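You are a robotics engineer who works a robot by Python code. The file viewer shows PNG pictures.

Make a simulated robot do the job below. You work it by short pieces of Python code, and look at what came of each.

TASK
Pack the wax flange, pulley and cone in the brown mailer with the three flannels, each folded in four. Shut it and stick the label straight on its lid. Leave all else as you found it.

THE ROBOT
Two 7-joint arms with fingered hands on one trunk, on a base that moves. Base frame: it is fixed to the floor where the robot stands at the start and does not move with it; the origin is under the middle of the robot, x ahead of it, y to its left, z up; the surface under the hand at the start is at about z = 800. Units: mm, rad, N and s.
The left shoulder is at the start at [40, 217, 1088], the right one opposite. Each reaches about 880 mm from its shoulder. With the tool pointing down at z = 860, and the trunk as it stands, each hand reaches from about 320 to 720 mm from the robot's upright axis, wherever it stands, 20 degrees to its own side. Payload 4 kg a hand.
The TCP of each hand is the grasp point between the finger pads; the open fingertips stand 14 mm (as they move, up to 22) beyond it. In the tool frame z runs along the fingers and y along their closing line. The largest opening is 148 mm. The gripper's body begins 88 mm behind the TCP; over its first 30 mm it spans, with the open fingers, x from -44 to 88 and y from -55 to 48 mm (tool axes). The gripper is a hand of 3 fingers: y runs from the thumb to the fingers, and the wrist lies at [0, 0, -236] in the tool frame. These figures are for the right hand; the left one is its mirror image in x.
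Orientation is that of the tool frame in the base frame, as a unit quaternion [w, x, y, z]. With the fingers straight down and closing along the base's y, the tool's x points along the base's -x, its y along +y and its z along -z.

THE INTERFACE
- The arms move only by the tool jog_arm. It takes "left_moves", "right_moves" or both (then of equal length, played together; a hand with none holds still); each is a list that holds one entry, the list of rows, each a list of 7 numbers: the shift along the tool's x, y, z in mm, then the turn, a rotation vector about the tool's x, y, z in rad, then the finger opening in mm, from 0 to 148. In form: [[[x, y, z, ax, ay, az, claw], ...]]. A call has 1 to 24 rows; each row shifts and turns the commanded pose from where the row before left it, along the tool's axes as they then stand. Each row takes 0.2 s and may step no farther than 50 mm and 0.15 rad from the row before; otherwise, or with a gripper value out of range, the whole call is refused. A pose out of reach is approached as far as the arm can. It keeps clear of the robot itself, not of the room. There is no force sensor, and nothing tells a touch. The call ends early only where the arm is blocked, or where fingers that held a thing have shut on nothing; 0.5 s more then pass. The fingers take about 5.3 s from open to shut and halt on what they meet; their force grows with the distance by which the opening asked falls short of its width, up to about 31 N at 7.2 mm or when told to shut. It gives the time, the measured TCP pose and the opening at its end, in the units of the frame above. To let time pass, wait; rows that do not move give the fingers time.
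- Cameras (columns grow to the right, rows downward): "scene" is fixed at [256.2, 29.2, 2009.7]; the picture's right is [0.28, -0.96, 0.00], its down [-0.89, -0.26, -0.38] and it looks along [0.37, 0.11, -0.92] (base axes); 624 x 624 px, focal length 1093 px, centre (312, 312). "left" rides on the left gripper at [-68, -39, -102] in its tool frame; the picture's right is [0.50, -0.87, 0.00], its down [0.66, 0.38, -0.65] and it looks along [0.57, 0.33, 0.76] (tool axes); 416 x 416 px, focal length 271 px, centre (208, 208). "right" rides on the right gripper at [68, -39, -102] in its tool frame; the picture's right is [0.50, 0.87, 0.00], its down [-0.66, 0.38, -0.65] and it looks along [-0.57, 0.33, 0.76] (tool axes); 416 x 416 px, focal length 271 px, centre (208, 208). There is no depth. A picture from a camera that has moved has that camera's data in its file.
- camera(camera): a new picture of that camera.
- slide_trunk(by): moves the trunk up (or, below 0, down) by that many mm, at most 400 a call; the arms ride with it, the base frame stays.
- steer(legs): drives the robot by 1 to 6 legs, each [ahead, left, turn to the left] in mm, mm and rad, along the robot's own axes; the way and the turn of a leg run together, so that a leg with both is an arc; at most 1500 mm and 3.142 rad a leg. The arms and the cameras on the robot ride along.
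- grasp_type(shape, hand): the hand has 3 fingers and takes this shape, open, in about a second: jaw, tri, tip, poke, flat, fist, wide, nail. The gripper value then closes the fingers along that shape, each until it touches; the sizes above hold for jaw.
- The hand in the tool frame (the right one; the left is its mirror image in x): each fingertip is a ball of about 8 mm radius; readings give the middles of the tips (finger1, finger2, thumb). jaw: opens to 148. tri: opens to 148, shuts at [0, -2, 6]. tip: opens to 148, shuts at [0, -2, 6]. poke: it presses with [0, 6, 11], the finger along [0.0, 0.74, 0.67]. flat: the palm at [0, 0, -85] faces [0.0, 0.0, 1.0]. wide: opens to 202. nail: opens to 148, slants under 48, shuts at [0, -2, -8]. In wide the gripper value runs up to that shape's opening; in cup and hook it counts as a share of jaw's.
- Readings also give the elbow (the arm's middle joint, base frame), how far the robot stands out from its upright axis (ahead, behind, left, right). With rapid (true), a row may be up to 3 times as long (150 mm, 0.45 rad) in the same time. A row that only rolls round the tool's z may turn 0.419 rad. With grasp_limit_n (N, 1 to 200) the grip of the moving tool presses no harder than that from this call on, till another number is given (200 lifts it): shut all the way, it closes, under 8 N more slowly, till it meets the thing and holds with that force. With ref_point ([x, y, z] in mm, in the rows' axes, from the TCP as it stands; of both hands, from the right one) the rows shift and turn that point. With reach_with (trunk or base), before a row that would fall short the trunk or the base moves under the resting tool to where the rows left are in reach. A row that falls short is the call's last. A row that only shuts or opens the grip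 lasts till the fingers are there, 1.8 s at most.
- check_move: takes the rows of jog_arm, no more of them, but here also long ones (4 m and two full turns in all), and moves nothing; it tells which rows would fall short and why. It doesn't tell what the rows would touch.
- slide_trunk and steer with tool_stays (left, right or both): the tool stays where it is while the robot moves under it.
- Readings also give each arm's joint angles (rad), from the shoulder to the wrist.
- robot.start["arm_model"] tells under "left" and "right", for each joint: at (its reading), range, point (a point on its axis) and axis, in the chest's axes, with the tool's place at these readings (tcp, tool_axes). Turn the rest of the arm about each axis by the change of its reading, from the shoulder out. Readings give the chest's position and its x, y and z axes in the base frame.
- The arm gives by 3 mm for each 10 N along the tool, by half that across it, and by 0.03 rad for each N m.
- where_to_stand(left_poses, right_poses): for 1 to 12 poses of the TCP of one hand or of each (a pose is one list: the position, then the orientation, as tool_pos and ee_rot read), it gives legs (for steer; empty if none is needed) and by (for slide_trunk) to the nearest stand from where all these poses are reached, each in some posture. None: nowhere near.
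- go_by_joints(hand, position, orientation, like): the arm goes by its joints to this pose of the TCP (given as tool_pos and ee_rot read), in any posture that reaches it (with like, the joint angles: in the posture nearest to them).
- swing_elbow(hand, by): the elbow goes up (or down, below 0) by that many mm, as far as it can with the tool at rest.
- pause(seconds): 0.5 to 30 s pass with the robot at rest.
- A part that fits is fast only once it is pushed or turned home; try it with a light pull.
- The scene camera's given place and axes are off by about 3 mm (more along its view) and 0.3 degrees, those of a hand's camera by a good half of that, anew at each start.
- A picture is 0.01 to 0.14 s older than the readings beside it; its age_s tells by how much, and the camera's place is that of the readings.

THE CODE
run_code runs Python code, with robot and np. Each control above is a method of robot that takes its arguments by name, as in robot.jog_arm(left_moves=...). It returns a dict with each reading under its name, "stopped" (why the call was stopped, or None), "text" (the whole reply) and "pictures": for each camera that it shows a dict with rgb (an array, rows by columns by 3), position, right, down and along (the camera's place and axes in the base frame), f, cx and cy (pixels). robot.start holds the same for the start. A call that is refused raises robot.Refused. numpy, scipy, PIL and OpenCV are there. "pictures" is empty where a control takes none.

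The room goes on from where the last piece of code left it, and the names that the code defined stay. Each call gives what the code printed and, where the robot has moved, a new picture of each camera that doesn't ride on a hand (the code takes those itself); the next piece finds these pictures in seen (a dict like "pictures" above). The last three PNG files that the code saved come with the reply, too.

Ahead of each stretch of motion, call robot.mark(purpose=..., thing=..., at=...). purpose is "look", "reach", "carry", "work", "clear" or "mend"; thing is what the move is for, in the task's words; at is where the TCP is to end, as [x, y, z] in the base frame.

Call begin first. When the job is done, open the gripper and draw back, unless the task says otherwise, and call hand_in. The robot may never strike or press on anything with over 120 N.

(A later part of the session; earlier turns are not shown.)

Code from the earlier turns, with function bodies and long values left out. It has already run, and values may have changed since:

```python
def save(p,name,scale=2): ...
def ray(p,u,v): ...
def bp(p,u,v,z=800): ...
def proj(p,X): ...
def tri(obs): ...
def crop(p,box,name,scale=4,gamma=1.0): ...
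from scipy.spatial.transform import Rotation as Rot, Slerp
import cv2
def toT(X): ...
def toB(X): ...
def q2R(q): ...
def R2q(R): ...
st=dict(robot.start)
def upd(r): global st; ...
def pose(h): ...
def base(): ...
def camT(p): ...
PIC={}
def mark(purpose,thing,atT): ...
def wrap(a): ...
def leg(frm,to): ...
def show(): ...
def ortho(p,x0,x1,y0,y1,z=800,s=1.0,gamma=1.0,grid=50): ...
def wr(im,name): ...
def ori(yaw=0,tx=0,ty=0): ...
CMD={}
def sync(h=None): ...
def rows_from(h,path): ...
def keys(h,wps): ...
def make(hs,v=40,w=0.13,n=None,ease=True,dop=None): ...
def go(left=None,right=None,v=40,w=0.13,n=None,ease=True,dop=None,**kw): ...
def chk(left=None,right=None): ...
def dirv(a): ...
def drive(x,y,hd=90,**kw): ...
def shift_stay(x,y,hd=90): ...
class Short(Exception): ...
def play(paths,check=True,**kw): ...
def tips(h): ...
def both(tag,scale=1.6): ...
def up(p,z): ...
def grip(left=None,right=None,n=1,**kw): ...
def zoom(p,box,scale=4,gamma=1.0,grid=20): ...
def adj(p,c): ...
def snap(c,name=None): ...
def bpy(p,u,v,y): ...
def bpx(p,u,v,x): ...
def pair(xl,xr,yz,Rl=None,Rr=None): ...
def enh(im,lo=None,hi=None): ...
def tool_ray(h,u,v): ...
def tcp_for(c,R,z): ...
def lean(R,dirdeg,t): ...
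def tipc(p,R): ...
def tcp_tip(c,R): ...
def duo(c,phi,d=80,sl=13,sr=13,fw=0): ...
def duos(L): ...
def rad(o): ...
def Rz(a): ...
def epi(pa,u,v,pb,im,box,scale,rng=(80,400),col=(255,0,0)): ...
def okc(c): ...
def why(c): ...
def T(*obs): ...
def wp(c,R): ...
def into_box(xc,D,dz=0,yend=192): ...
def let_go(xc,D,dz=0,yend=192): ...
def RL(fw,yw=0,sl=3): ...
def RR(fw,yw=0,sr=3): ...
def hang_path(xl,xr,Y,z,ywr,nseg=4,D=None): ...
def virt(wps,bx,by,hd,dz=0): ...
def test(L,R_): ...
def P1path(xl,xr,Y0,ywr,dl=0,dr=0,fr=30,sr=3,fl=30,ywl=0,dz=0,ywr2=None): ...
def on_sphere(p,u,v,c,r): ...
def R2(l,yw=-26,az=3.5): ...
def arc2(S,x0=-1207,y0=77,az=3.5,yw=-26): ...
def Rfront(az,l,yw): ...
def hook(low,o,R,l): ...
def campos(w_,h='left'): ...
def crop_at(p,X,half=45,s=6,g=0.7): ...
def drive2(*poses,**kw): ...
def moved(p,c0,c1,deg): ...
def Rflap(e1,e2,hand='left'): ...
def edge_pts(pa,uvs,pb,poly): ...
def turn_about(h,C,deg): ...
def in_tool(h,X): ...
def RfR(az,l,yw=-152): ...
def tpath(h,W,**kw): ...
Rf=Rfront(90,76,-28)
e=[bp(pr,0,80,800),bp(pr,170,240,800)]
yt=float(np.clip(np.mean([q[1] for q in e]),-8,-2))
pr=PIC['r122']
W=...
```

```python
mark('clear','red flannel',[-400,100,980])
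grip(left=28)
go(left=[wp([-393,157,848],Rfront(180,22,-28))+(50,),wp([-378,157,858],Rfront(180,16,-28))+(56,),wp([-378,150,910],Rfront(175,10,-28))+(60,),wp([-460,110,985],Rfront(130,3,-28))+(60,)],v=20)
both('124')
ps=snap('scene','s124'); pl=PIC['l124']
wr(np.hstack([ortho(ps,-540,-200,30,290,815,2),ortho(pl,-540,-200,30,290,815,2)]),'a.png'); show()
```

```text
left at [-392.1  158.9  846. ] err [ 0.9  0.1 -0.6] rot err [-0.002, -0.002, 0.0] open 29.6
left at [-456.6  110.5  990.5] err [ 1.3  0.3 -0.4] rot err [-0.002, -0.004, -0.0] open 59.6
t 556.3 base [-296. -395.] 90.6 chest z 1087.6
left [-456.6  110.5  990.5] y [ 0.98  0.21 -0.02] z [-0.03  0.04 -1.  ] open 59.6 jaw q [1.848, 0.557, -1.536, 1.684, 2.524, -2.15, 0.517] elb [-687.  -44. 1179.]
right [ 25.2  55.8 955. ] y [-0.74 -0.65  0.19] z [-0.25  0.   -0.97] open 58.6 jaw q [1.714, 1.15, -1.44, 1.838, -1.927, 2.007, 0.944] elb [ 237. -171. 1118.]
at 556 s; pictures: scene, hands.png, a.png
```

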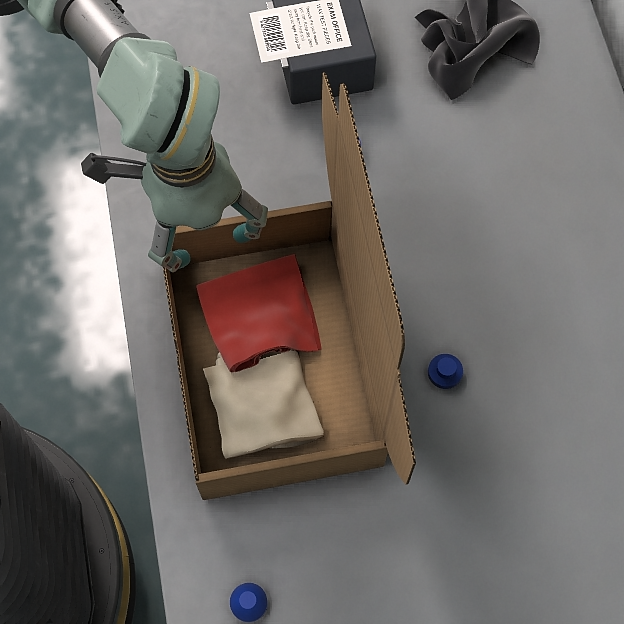

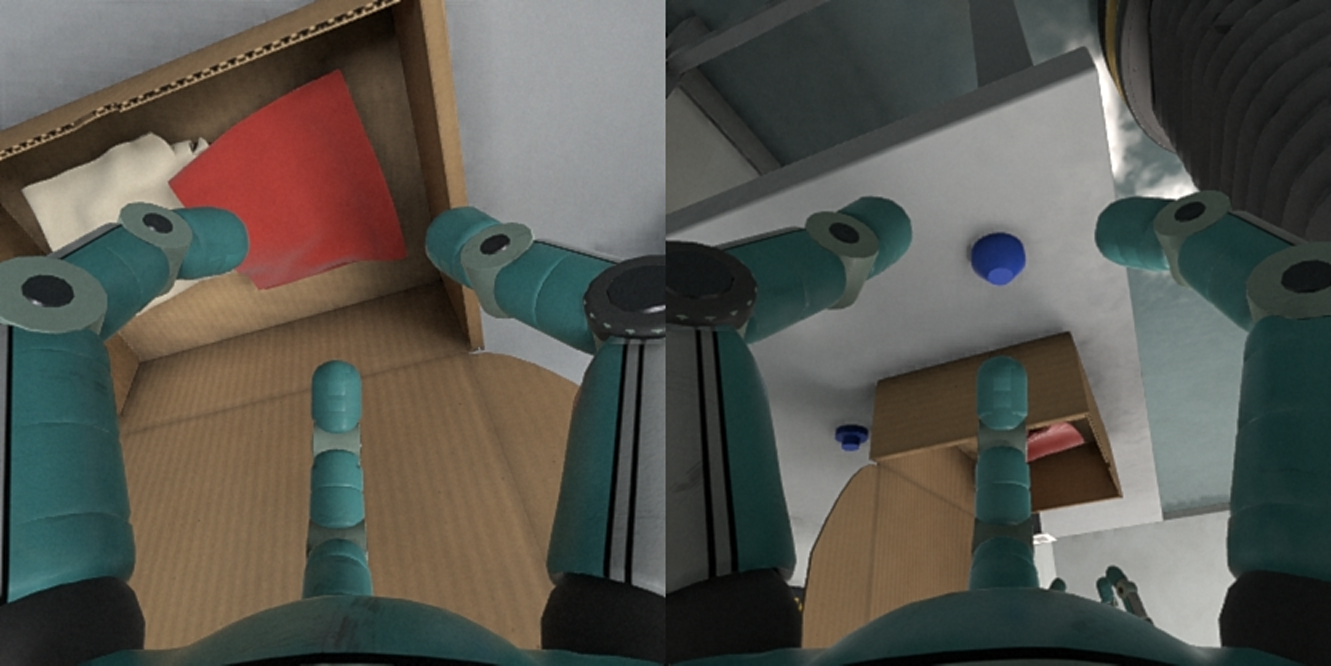

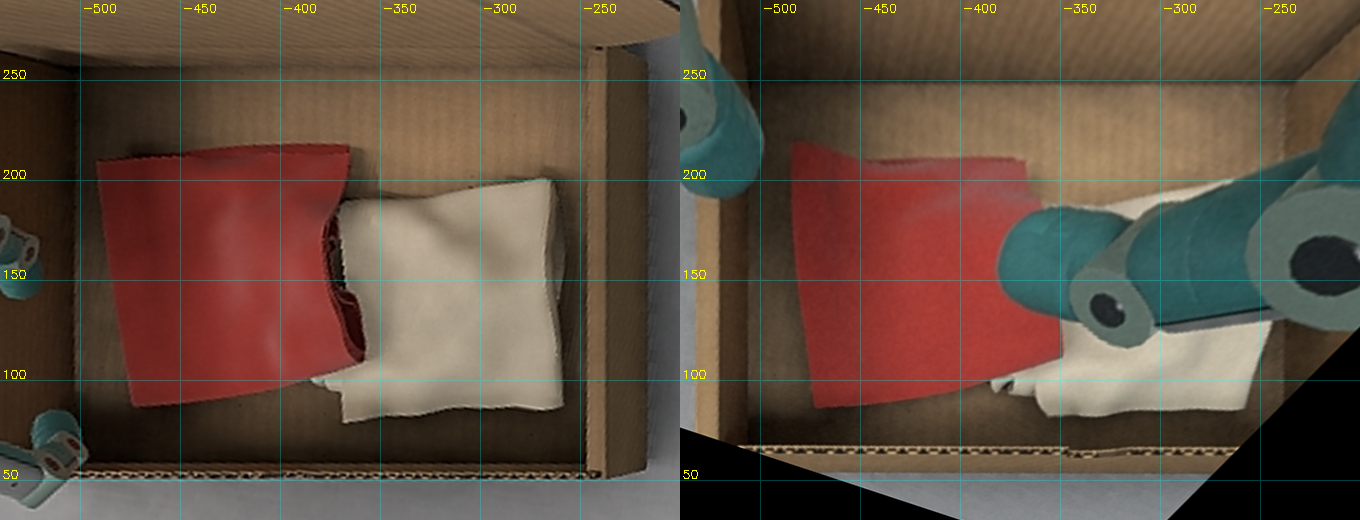

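```python
pr=PIC['r124']
ims=[crop_at(PIC['r84'],[-100,86,810],35,6,0.7),crop_at(pr,[-100,86,810],35,6,0.7),crop_at(pr,[-316,354,810],21,10,0.7)]
wr(np.hstack(ims),'a.png')
def seen_best(X):
    out=[]
    for k,p in PIC.items():
        d=np.array(X)-p['position']; 
        if d@p['along']<=0: continue
        u,v=proj(p,np.array(X,float)); n=np.asarray(p['rgb']).shape[0]
        if 15<u<n-15 and 15<v<n-15:
            px=np.asarray(p['rgb'])[int(v)-2:int(v)+3,int(u)-2:int(u)+3].reshape(-1,3).mean(0)
            if px[2]>1.5*px[0] and px[2]>1.4*px[1]: out.append((round(p['f']/np.linalg.norm(d),2),k))
    return sorted(out)[::-1]
print(seen_best([-632,300,812])[:12]); print(seen_best([-316,354,808])[:12])
```

```text
[(np.float64(0.62), 'right2'), (np.float64(0.5), 'r67'), (np.float64(0.5), 'r66'), (np.float64(0.42), 'r63'), (np.float64(0.41), 'r53a'), (np.float64(0.37), 'l99'), (np.float64(0.37), 'l100'), (np.float64(0.36), 'l106'), (np.float64(0.36), 'l105'), (np.float64(0.36), 'l104'), (np.float64(0.36), 'l103'), (np.float64(0.36), 'l102')]
[(np.float64(0.85), 'scene2'), (np.float64(0.85), 'scene1'), (np.float64(0.85), 'scene0'), (np.float64(0.85), 's9'), (np.float64(0.85), 's86'), (np.float64(0.85), 's84'), (np.float64(0.85), 's8'), (np.float64(0.85), 's7'), (np.float64(0.85), 's51'), (np.float64(0.85), 's50'), (np.float64(0.85), 's49'), (np.float64(0.85), 's48')]
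at 556 s; pictures: a.png
```

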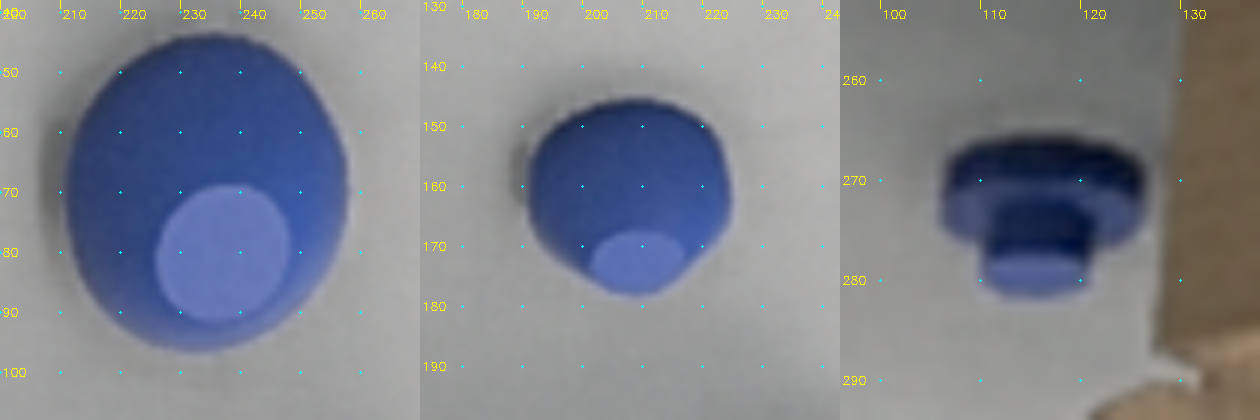

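```python
cone=T((PIC['r84'],237.2,80),(pr,209.2,172.6),(ps,248,600.5))
fl=T((pr,115.4,279.5),(ps,447,367))
def circ(p,c,r,z,im,box,s,col):
    P=np.array([(proj(p,np.array([c[0]+r*np.cos(t),c[1]+r*np.sin(t),z]))-box[:2])*s for t in np.linspace(0,2*np.pi,60)]).astype(np.int32)
    cv2.polylines(im,[P],True,col,1)
ims=[]
for p,c,box,s,cs in [(pr,cone,np.array([183,135,233,185]),9,[(19.5,800),(19.5,809),(9,cone[2])]),(pr,fl,np.array([100,257,130,287]),15,[(20,800),(20,809),(11,fl[2])]),(ps,fl,np.array([420,345,470,395]),9,[(20,800),(20,809),(11,fl[2])])]:
    im=zoom(p,box,s,0.6,0)
    for r_,z_ in cs: circ(p,c,r_,z_,im,box,s,(255,255,0))
    ims.append(im)
wr(np.hstack(ims),'a.png')
wr(np.hstack([crop_at(PIC[k],[-632,300,810],20,10,0.6) for k in ('right2','r63','l100')]),'b.png')
```

```text
[-100.   86.  823.] err 0.3 from left 394
[-314.  355.  823.] err 0.2 from left 329
at 556 s; pictures: a.png, b.png
```

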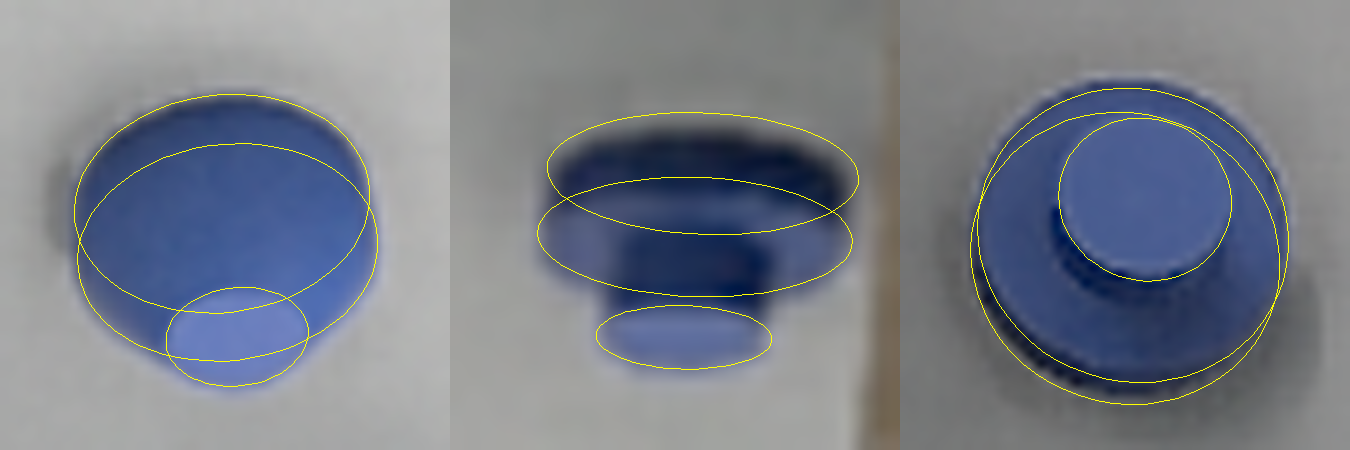

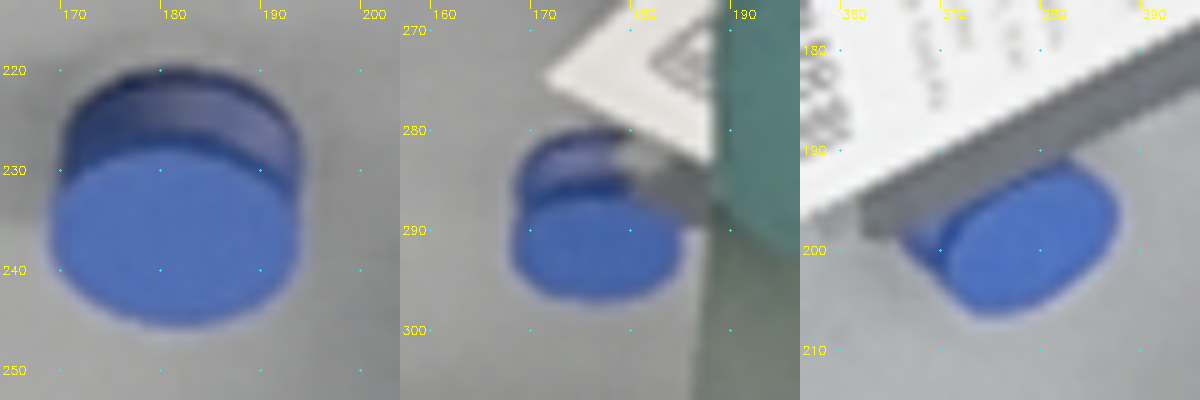

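```python
Rc=ori(-30)
mark('reach','wax cone',[-100,86,816])
go(right=[wp([-80,82,890],ori(-34,-4,0))+(58,),wp([-100.3,86,850],Rc)+(56,)],v=30)
pr=snap('right','r125')
box=np.array([150,90,270,210]); im=zoom(pr,box,6,0.7,10)
for r_,z_ in [(19.5,800),(19.5,808),(9,823)]: circ(pr,cone,r_,z_,im,box,6,(255,255,0))
wr(im,'a.png')
```

```text
right at [-100.6   84.9  855.4] err [ 0.7  0.7 -0.6] rot err [0.0, 0.004, 0.001] open 55.2
at 558 s; pictures: scene, a.png
```

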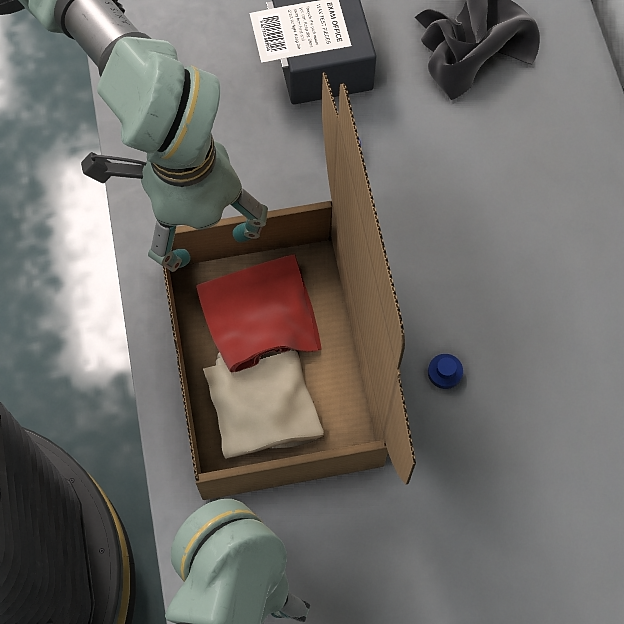

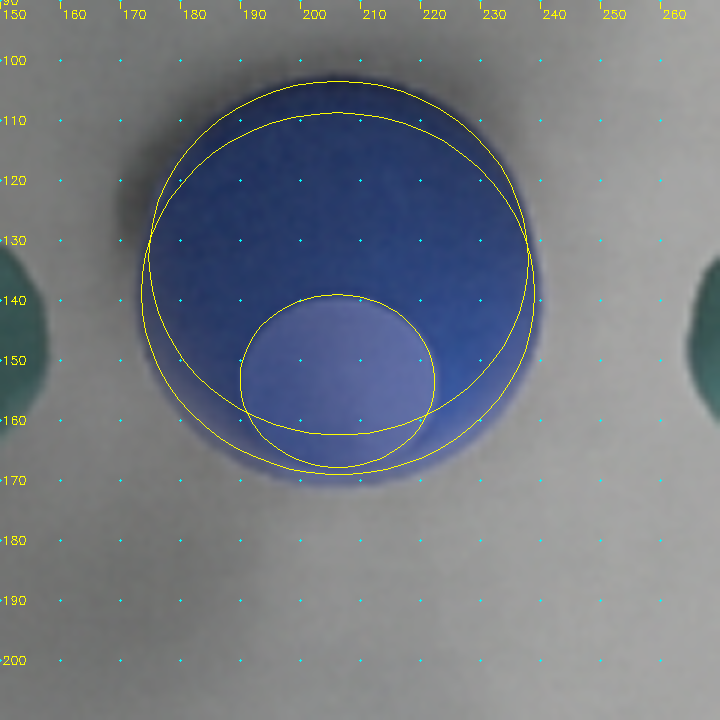

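```python
go(right=[wp([-100.6,85.6,811.3],Rc)+(54,)],v=15)
print(tips('right'))
grip(right=0,grasp_limit_n=4)
print(tips('right'))
mark('carry','wax cone',[-293,168,834])
go(right=[wp([-100.6,85.6,835],Rc),wp([-130,100,915],Rc)],v=20)
pr=snap('right','r126'); wr(zoom(pr,[120,100,300,280],4,0.7,20),'a.png')
```

```text
right at [-101.3   84.1  816.4] err [ 0.3  0.2 -0.9] rot err [0.003, 0.005, 0.001] open 54.2
[[ -83.18   54.25  810.42]
 [-137.04   82.96  809.89]
 [ -83.28  115.    810.29]]
right at [-101.    84.1  817. ] err [ 0.6  0.3 -0.3] rot err [0.003, 0.005, 0.001] open 33.4
[[ -88.31   61.6   811.37]
 [-128.41   83.54  810.74]
 [ -89.46  104.49  811.2 ]]
right at [-130.8   98.6  920.5] err [ 0.2  0.3 -0.5] rot err [0.003, 0.005, 0.001] open 33.6
at 562 s; pictures: scene, a.png
```

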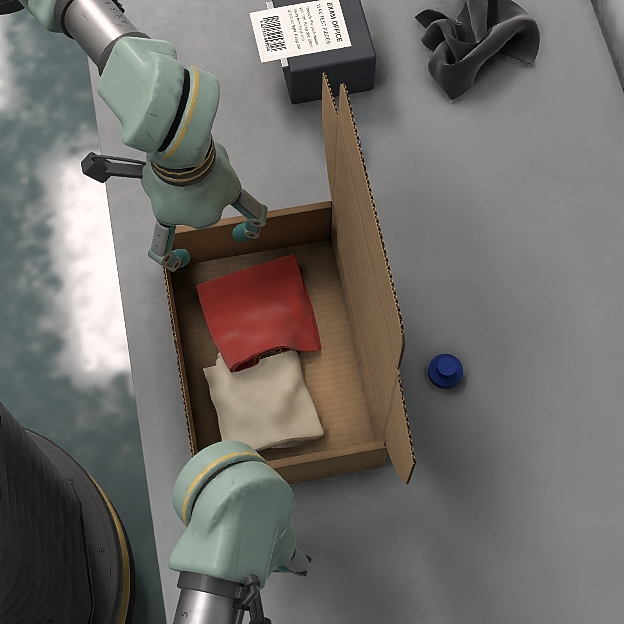

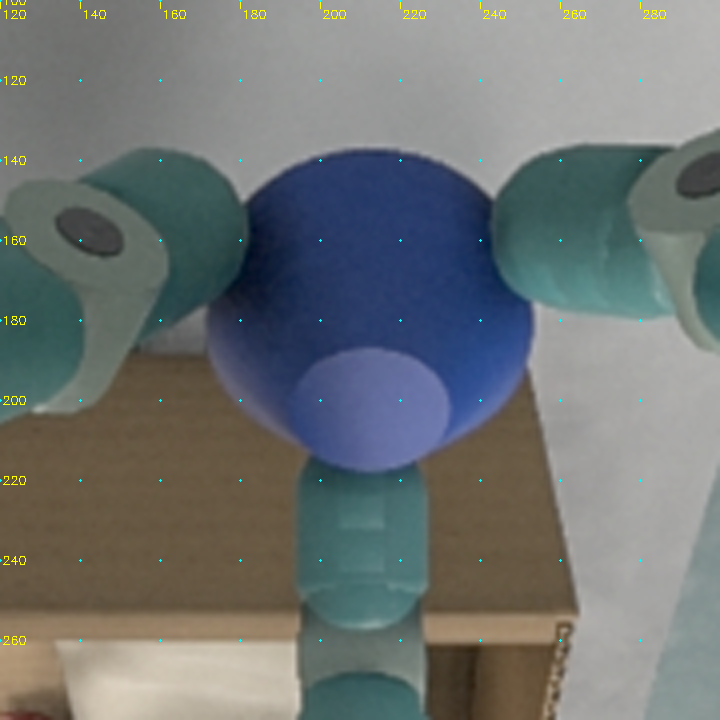

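```python
Wr=[wp([-210,135,925],Rc),wp([-285,163,900],Rc),wp([-294,166,860],Rc),wp([-294,166,829],Rc)]
Wl=[wp([-460-150*s_,110+10*s_,985-25*s_],Rfront(130-20*s_,3,-28)) for s_ in (0.4,0.75,0.92,1)]
go(left=Wl,right=Wr,v=22)
pr=snap('right','r127')
mark('clear','wax cone',[-280,150,930])
grip(right=47)
go(right=[wp([-294,166,865],Rc)+(48,),wp([-275,155,930],Rc)+(48,)],v=22)
both('128'); wr(pr['rgb'],'a.png')
```

```text
left at [-606.   120.3  966.4] err [2.  0.9 0.5] rot err [-0.004, -0.001, -0.002] open 59.6
right at [-294.   164.6  834.8] err [ 1.   0.3 -0.2] rot err [0.003, 0.005, 0.001] open 35.0
right at [-294.1  164.6  834.9] err [ 0.9  0.4 -0.1] rot err [0.002, 0.004, 0.001] open 47.8
right at [-275.   153.7  935.8] err [ 1.   0.5 -0.2] rot err [0.003, 0.005, 0.001] open 47.8
at 569 s; pictures: scene, hands.png, a.png
```

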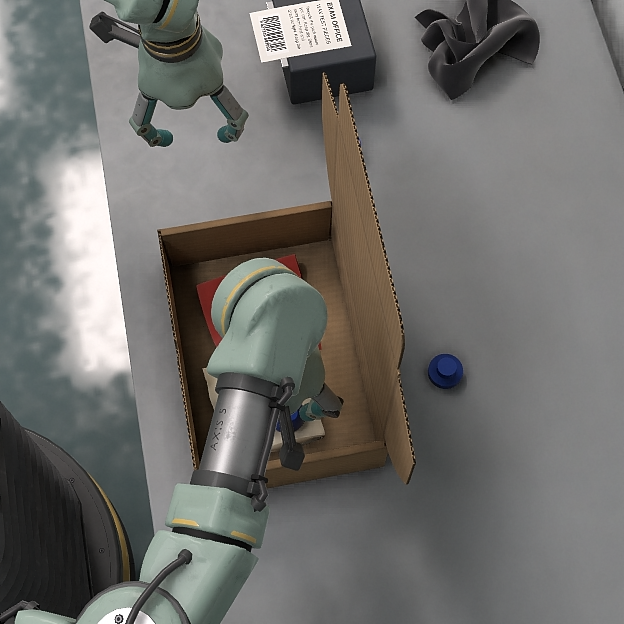

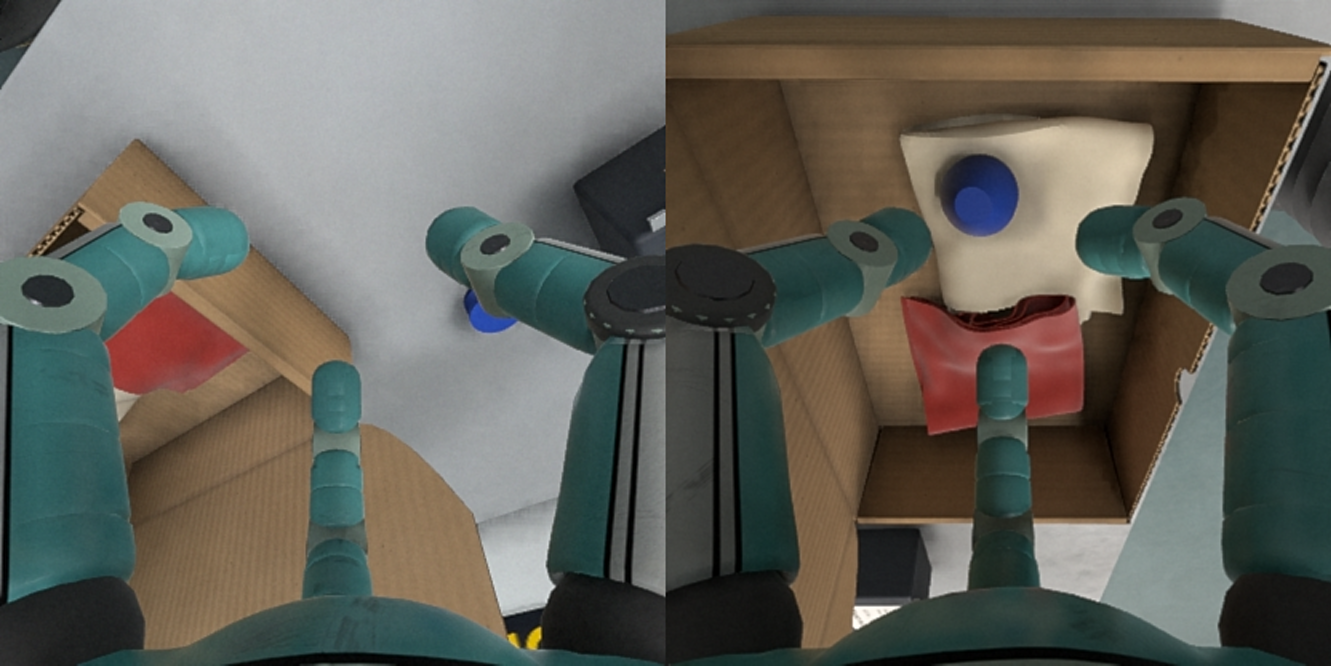

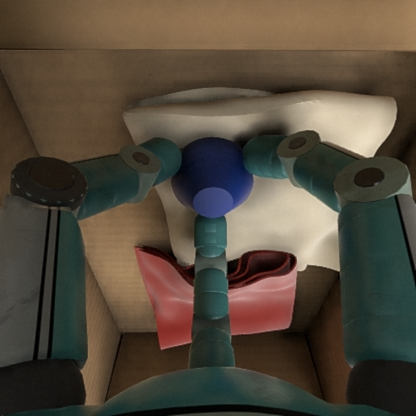

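```python
print(toT(np.array([0,0,0.])),toT(np.array([1000,0,0.])))
am=robot.start['arm_model']['right']
print(np.round(am['at'],2)); print(np.round(am['point'])); print(np.round(am['axis'],2)); print(am['tcp'],am['slides'])
print([k for k in st.keys()])
ims=[cv2.resize(np.asarray(PIC[k]['rgb']),(440,440)) for k in ('left0','right0','r122') if k in PIC]; wr(np.hstack(ims),'a.png')
```

```text
[307.41  35.36   0.  ] [-582.12  492.23    0.  ]
[ 1.95  0.75 -1.59  1.78 -2.01  2.16  1.87]
[[  35. -146.    1.]
 [  35. -216.    1.]
 [ 110. -291.   31.]
 [ 303. -442.  108.]
 [ 370. -381.  133.]
 [ 462. -220.  166.]
 [ 462. -219.  110.]]
[[ 0.   -1.    0.  ]
 [ 0.37 -0.   -0.93]
 [ 0.68 -0.68  0.27]
 [-0.36  0.01  0.93]
 [ 0.49  0.86  0.17]
 [-0.25  0.83 -0.5 ]
 [ 0.01  0.   -1.  ]]
[463.9, -219.3, -70.2] [False, False, False, False, False, False, False]
['stopped', 'text', 't', 'left_tool_pos', 'left_ee_rot', 'left_opening', 'left_shape', 'left_fingertips', 'left_joint angles', 'left_elbow', 'right_tool_pos', 'right_ee_rot', 'right_opening', 'right_shape', 'right_fingertips', 'right_joint angles', 'right_elbow', 'trunk travel left (down, up)', 'robot x, y, heading', 'stands out', 'chest position', 'chest axes', 'pictures', 'arm_model', 'cut short', "left joints allow a turn about the tool's z of", "right joints allow a turn about the tool's z of", 'right hand out of reach, approached as far as the arm can', 'stopped in row 2 (right hand)', 'stopped in row 15 (right hand)']
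at 569 s; pictures: a.png
```

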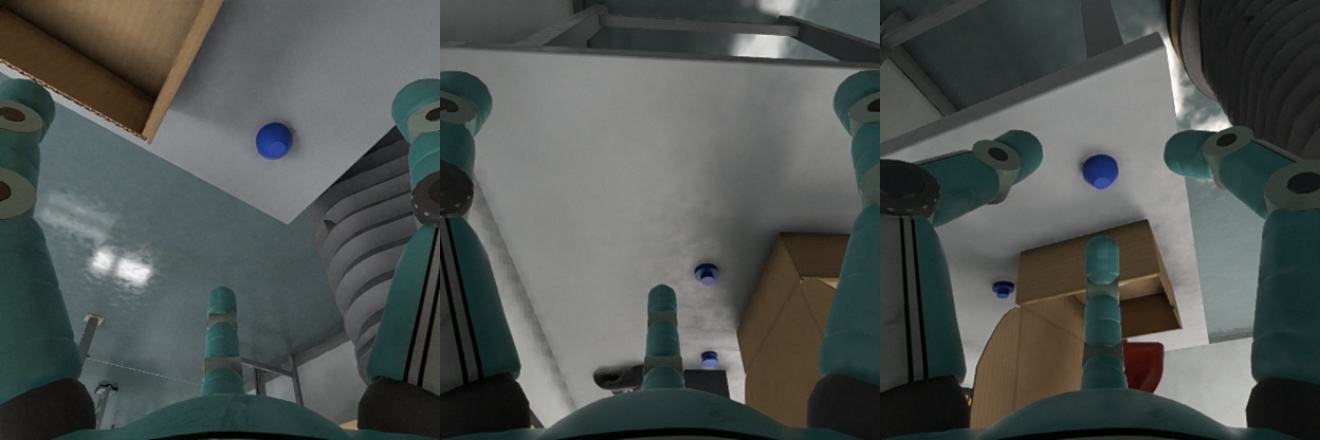

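```python
def fk(h,q=None):
    am=robot.start['arm_model'][h]; q=np.array(st[h+'_joint angles'] if q is None else q)
    P=np.array(am['point'],float); A=np.array(am['axis'],float); P=np.vstack([P,am['tcp']]); d=q-np.array(am['at'])
    P=P.copy(); A=A.copy()
    for i in range(7):
        Rm=Rot.from_rotvec(A[i]/np.linalg.norm(A[i])*d[i]).as_matrix(); c0=P[i].copy()
        P[i+1:]=(P[i+1:]-c0)@Rm.T+c0; A[i+1:]=A[i+1:]@Rm.T
    ax=np.array(st['chest axes'],float); return np.array([toT(np.array(st['chest position'])+p_@ax) for p_ in P])
print(np.round(fk('right')),pose('right')[0],toT(np.array(st['right_elbow'])))
Rfl=lean(ori(-10),200,18)
BB=(-150,-245,122)
pre=wp([-20,350,900],Rfl)
Wv=virt([pre,wp([-200,362,870],Rfl),wp([-314,355,850],Rfl),wp([-314,355,820],Rfl),wp([-40,350,900],Rfl),wp([-30,130,930],ori(0)),wp([-300,114,930],ori(0)),wp([-300,114,838],ori(0))],*BB)
print(np.round(Wv[0][0]),test(None,Wv))
```

```text
[[-154. -350. 1089.]
 [ -84. -349. 1089.]
 [ -60. -244. 1108.]
 [ -34.    8. 1151.]
 [-102.   71. 1162.]
 [-275.  148. 1175.]
 [-275.  148. 1120.]
 [-276.  149.  939.]] [-275.04  153.74  935.8 ] [ -31.44    8.17 1151.  ]
[125.  44. 906.] (False, [('right', 'row 6, 7 (row 6: joint 4 at its end (1 is at the shoulder); short by 2')])
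at 569 s; pictures: scene
```

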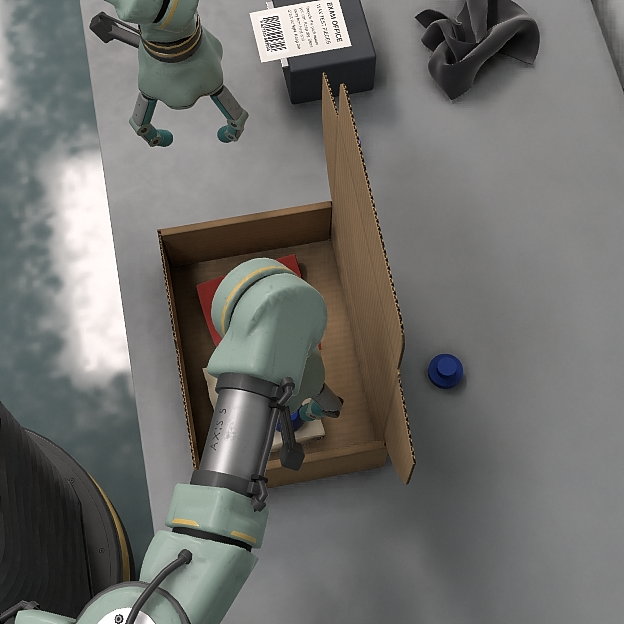

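```python
mark('reach','wax flange',[-314,355,826])
go(right=[wp([-120,110,940],ori(-35,-6,0))+(44,),Wv[0]+(40,)],v=45)
drive(*BB); show(); print(np.round(fk('right')))
both('129')
```

```text
right at [126.   44.6 905.7] err [ 1.2  0.6 -0.3] rot err [-0.001, 0.003, -0.0] open 39.4
STOPPED: stopped in leg 1: the robot was blocked (the scanner: something stands in the base's way); the commanded pose is now the measured one
t 578.4 base [-163. -254.] 120.2 chest z 1087.3
left [-682.5   40.   966.6] y [ 0.93  0.37 -0.03] z [-0.04  0.03 -1.  ] open 59.6 jaw q [1.684, 0.855, -1.365, 1.665, 2.471, -2.311, -0.059] elb [-722. -235. 1124.]
right [-10.3 336.5 905.4] y [-0.18 -0.97  0.16] z [-0.3  -0.1  -0.95] open 39.2 jaw q [1.581, 1.367, -1.44, 1.717, -1.873, 1.859, 0.511] elb [ 255.  158. 1093.]
[[ -55. -145. 1088.]
 [   5. -109. 1088.]
 [  86.  -36. 1088.]
 [ 256.  158. 1093.]
 [ 207.  237. 1106.]
 [  62.  355. 1132.]
 [  46.  350. 1080.]
 [  -8.  333.  908.]]
at 578 s; pictures: scene, hands.png
```

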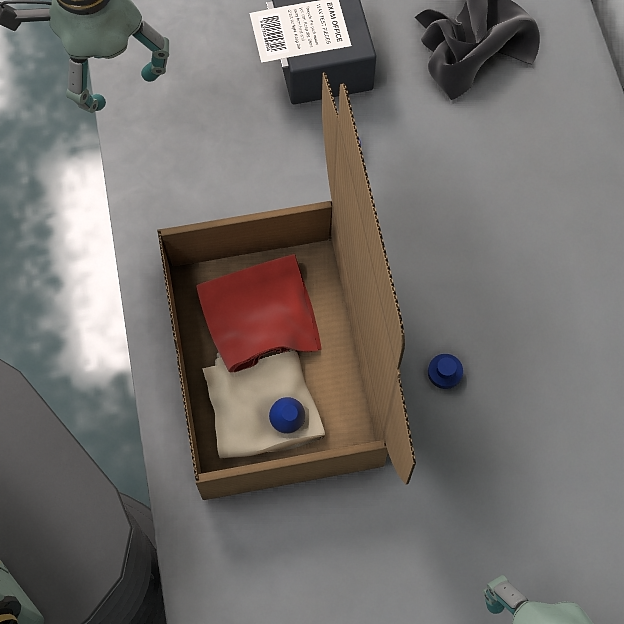

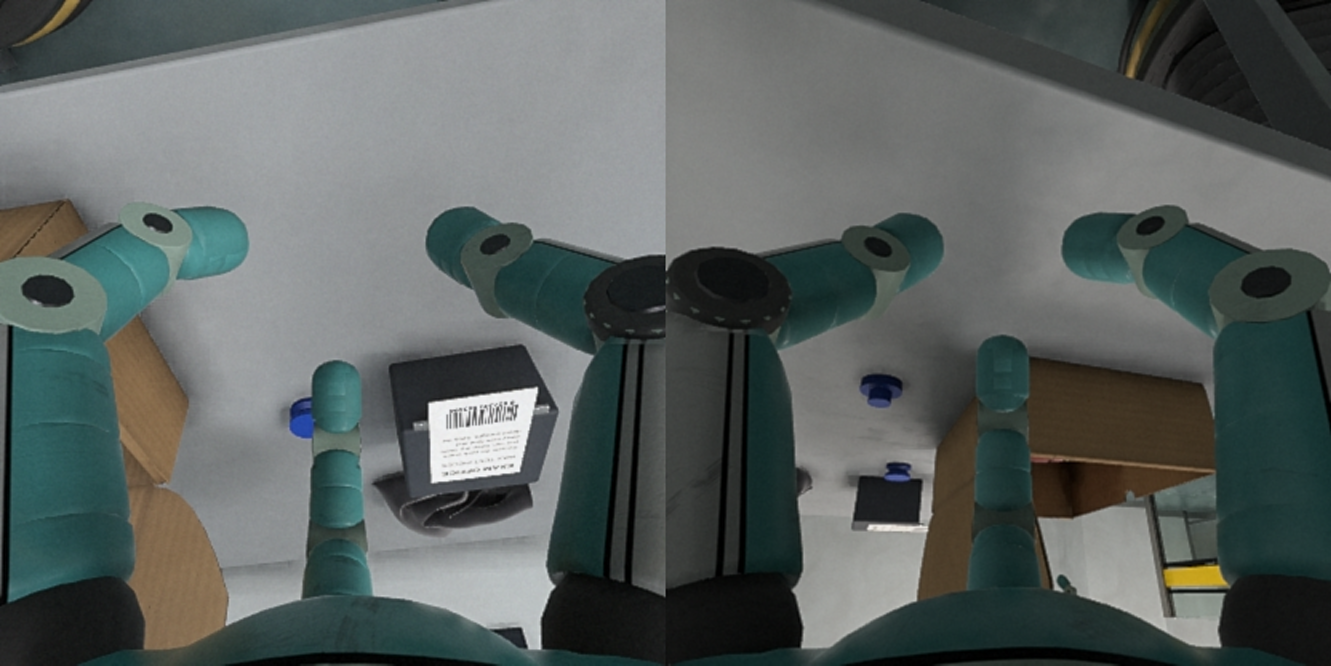

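```python
def wing_clear(h,side=1):
    P=fk(h); out=[]
    for i,j in [(2,3),(3,4),(4,5),(5,6),(6,7)]:
        best=1e9
        for s_ in np.linspace(0,1,40):
            x=P[i]+(P[j]-P[i])*s_
            for (x0,x1,z0,z1) in [(-593,-144,890,1085),(-518,-219,800,1165)]:
                q=np.array([np.clip(x[0],x0,x1),261,np.clip(x[2],z0,z1)]); best=min(best,np.linalg.norm(x-q))
        out.append(round(best))
    return out
pr=PIC['r129']; fl=T((pr,134.5,251),(ps,447,367))
go(right=[wp([-200,362,875],Rfl)+(38,)],v=35)
print(np.round(fk('right')),wing_clear('right'))
pr=snap('right','r130'); wr(pr['rgb'],'a.png')
```

```text
[-315.  354.  820.] err 0.3 from left 505
right at [-198.4  360.3  881.3] err [ 0.2 -0.3  0.3] rot err [-0.0, -0.003, -0.003] open 38.4
[[ -56. -145. 1088.]
 [   4. -109. 1088.]
 [  45.   -7. 1085.]
 [ 112.  241. 1080.]
 [  43.  304. 1088.]
 [-128.  380. 1109.]
 [-144.  375. 1057.]
 [-197.  357.  885.]] [252, 192, 117, 114, 96]
at 580 s; pictures: scene, a.png
```

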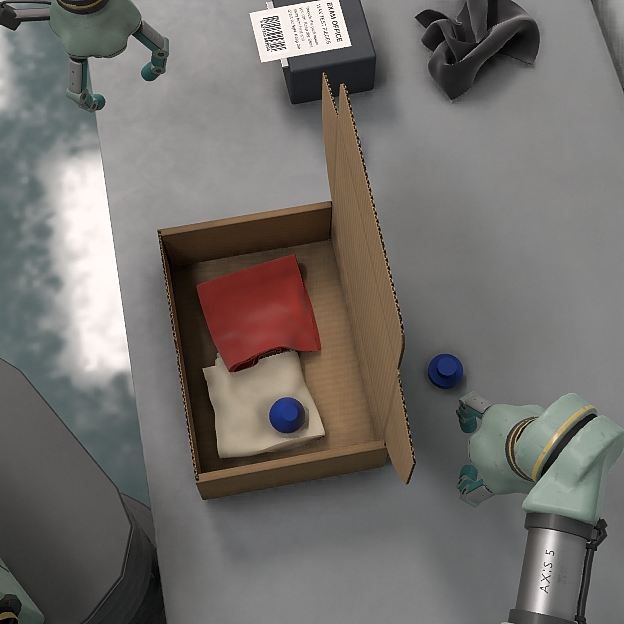

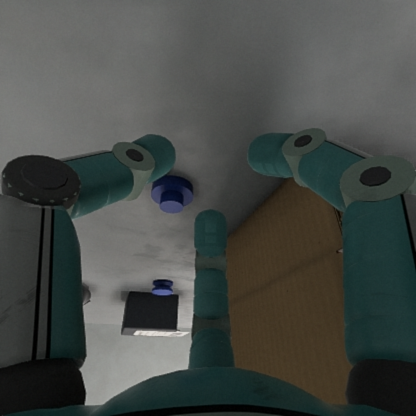

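```python
fl=T((pr,172,208),(ps,447,367),(PIC['r129'],134.5,251))
go(right=[wp([-295,361,850],Rfl)+(38,)],v=25)
print(np.round(fk('right')),wing_clear('right'))
pr=snap('right','r131')
box=np.array([150,90,270,210]); im=zoom(pr,box,6,0.6,10)
for r_,z_ in [(20,800),(20,809),(11,fl[2])]: circ(pr,fl,r_,z_,im,box,6,(255,255,0))
wr(im,'a.png')
```

```text
[-315.  354.  821.] err 1.0 from left 505
right at [-294.4  359.2  856. ] err [-0.9 -0.5 -0. ] rot err [0.002, -0.004, -0.003] open 38.4
[[ -57. -145. 1088.]
 [   4. -109. 1088.]
 [  19.   -1. 1080.]
 [  25.  256. 1065.]
 [ -48.  315. 1069.]
 [-225.  379. 1084.]
 [-241.  374. 1031.]
 [-293.  355.  859.]] [169, 110, 83, 113, 94]
at 582 s; pictures: scene, a.png
```

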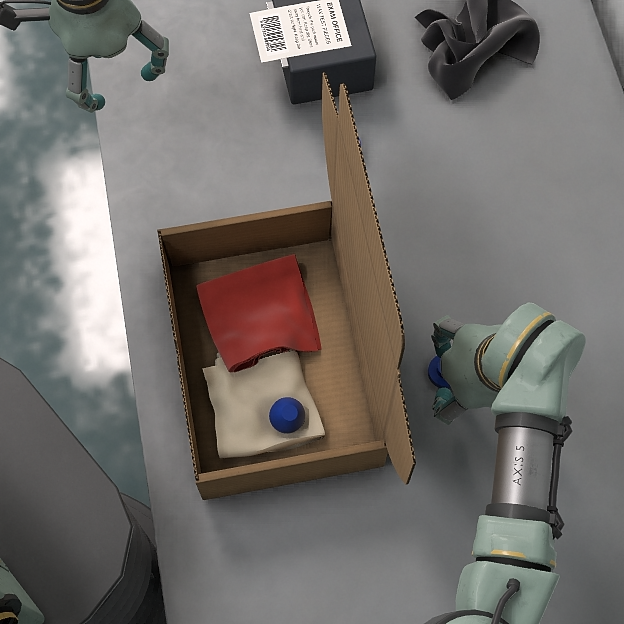

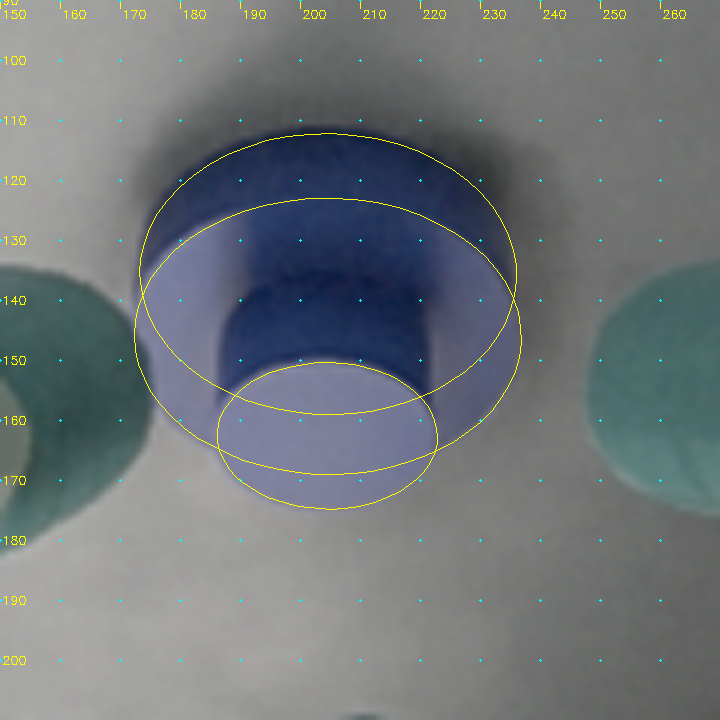

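```python
Rfl2=lean(ori(-10),205,10)
go(right=[wp([-312,355,838],Rfl2)+(38,),wp([-314.6,354.3,820],Rfl2)+(38,)],v=12,w=0.08)
print(np.round(fk('right')),wing_clear('right'),tips('right'))
pr=snap('right','r132'); wr(zoom(pr,[130,100,290,260],4,0.6,20),'a.png')
```

```text
right at [-314.5  352.   826.2] err [-0.5 -0.8  0.1] rot err [0.002, -0.001, 0.004] open 38.4
[[ -57. -145. 1088.]
 [   4. -109. 1088.]
 [   6.    0. 1081.]
 [ -18.  256. 1065.]
 [ -95.  310. 1063.]
 [-276.  364. 1062.]
 [-285.  360. 1008.]
 [-313.  349.  830.]] [126, 69, 61, 99, 88] [[-294.13  332.99  818.46]
 [-340.81  341.95  825.11]
 [-310.88  378.32  817.51]]
at 583 s; pictures: scene, a.png
```

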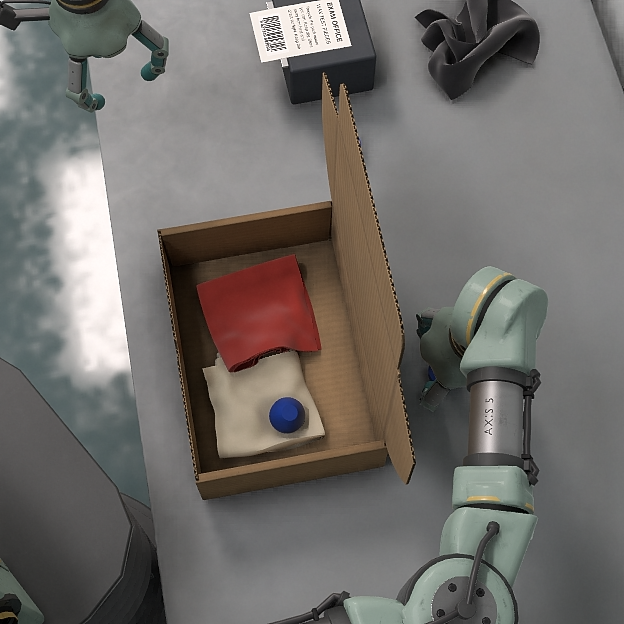

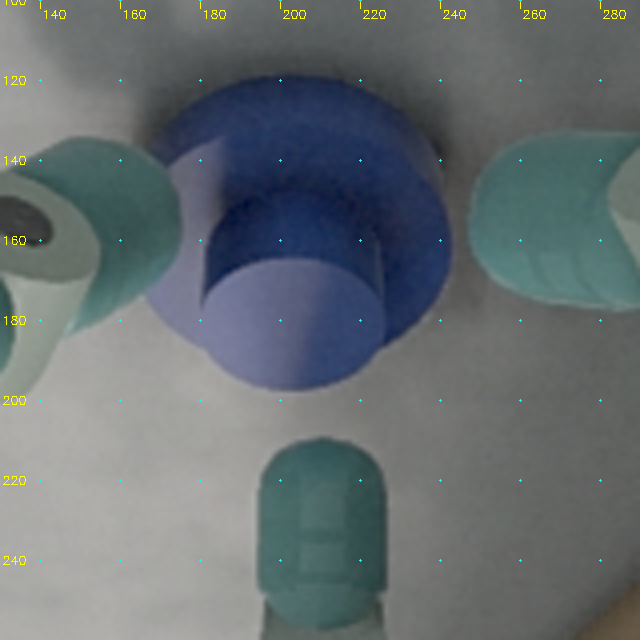

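```python
grip(right=0,grasp_limit_n=4); print(tips('right'))
mark('carry','wax flange',[-300,114,842])
NB=(-330,-305,90)
lw=virt([wp([-700,130,950],ori(10))],*NB)[0]; print(np.round(lw[0]))
l0=CMD['left']; sl=Slerp([0,1],Rot.from_matrix([l0[1],lw[1]]))
Wl=[(l0[0]+(lw[0]-l0[0])*s_,sl(s_).as_matrix(),52) for s_ in (0.12,0.5,1)]
go(right=[wp([-312,356,845],Rfl2),wp([-200,370,885],Rfl2),wp([-15,335,930],Rfl2)],left=Wl,v=32,w=0.14)
pr=snap('right','r133'); wr(zoom(pr,[130,100,290,260],4,0.6,20),'a.png')
```

```text
right at [-314.2  352.8  826.6] err [-0.2  0.1  0.5] rot err [0.004, -0.002, 0.002] open 21.6
[[-300.35  339.48  817.84]
 [-332.3   346.51  823.72]
 [-311.93  371.23  818.65]]
[-701.  -66.  956.]
STOPPED: stopped in row 6 (right hand): the held thing left the tool; the commanded pose is now the measured one
NOTE stopped in row 6 (right hand) : the held thing left the tool; the commanded pose is now the measured one
t 586.4 base [-163. -254.] 120.2 chest z 1093.1
left [-693.9  -16.7  960.3] y [ 0.96 -0.28 -0.02] z [-0.01  0.02 -1.  ] open 51.2 jaw q [1.581, 0.998, -1.237, 1.803, 2.552, -2.41, -0.661] elb [-732. -286. 1106.]
right [-188.3  368.4  893.8] y [-0.16 -0.98  0.1 ] z [-0.16 -0.07 -0.99] open 0.0 jaw q [1.621, 0.864, -1.536, 1.504, -2.002, 1.845, 0.763] elb [  95.  246. 1108.]
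Traceback (most recent call last):
  File "code206", line 7, in <module>
    go(right=[wp([-312,356,845],Rfl2),wp([-200,370,885],Rfl2),wp([-15,335,930],Rfl2)],left=Wl,v=32,w=0.14)
    ~~^^^^^^^^^^^^^^^^^^^^^^^^^^^^^^^^^^^^^^^^^^^^^^^^^^^^^^^^^^^^^^^^^^^^^^^^^^^^^^^^^^^^^^^^^^^^^^^^^^^^
  File "code7", line 60, in go
    return play(make(hs,v,w,n,ease,dop),**kw)
  File "code11", line 17, in play
    sync(); show(); raise Short('ended early')
                    ^^^^^^^^^^^^^^^^^^^^^^^^^^
Short: ended early
at 586 s; pictures: scene
```

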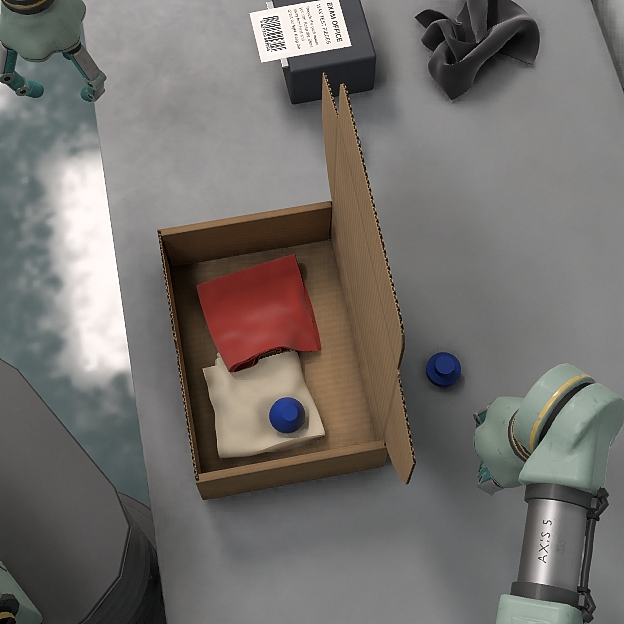

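```python
ps=snap('scene','s133'); pr=snap('right','r133')
wr(np.hstack([zoom(ps,[420,345,470,395],10,0.6,10),zoom(pr,[130,160,230,260],5,0.6,10)]),'a.png')
for hd in (120.2,128):
    Rv=lean(ori(-10),250,3)
    print(hd,test(None,virt([wp([-230,370,875],Rv),wp([-316,353,850],Rv),wp([-316,353,817],Rv)],-163,-254,hd)))
```

```text
120.2 (True, [])
128 (True, [])
at 586 s; pictures: scene, a.png
```

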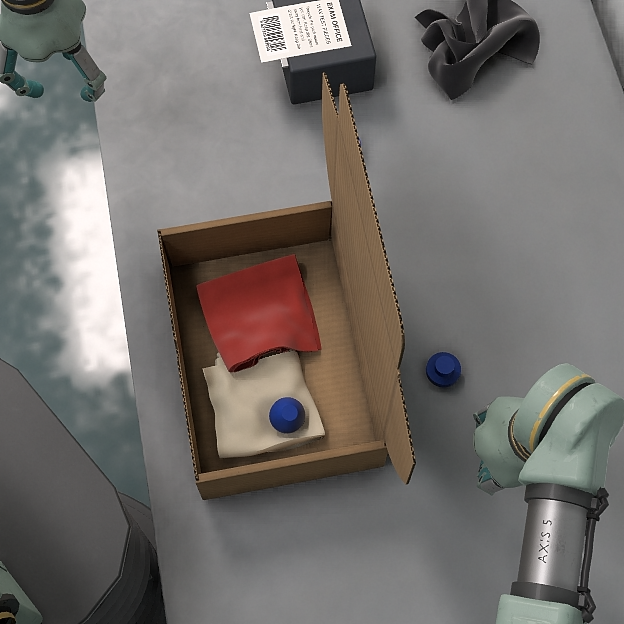

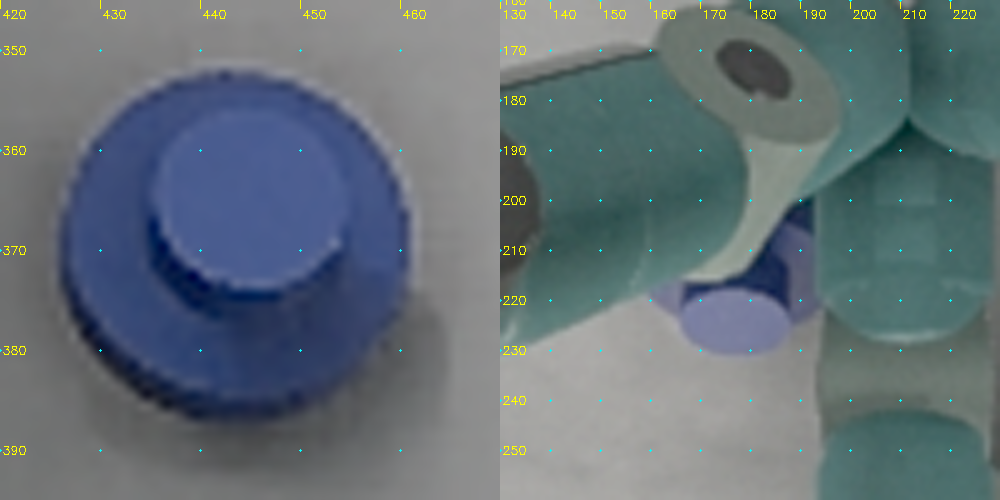

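```python
show()
```

```text
t 586.4 base [-163. -254.] 120.2 chest z 1093.1
left [-693.9  -16.7  960.3] y [ 0.96 -0.28 -0.02] z [-0.01  0.02 -1.  ] open 51.2 jaw q [1.581, 0.998, -1.237, 1.803, 2.552, -2.41, -0.661] elb [-732. -286. 1106.]
right [-188.3  368.4  893.8] y [-0.16 -0.98  0.1 ] z [-0.16 -0.07 -0.99] open 0.0 jaw q [1.621, 0.864, -1.536, 1.504, -2.002, 1.845, 0.763] elb [  95.  246. 1108.]
at 586 s; pictures: none, as the robot has not moved
```

```python
s=snap('scene','s134'); both('134')
wr(zoom(s,[380,280,560,460],5,0.8,20),'z1.png')
wr(np.asarray(s['rgb']).astype('uint8'),'scene.png')
print(st['right_fingertips'])
```

```text
[[6.4, 4.5, 7.0], [-6.1, 3.8, 6.1], [-0.1, -6.5, 7.1]]
at 586 s; pictures: hands.png, z1.png, scene.png
```

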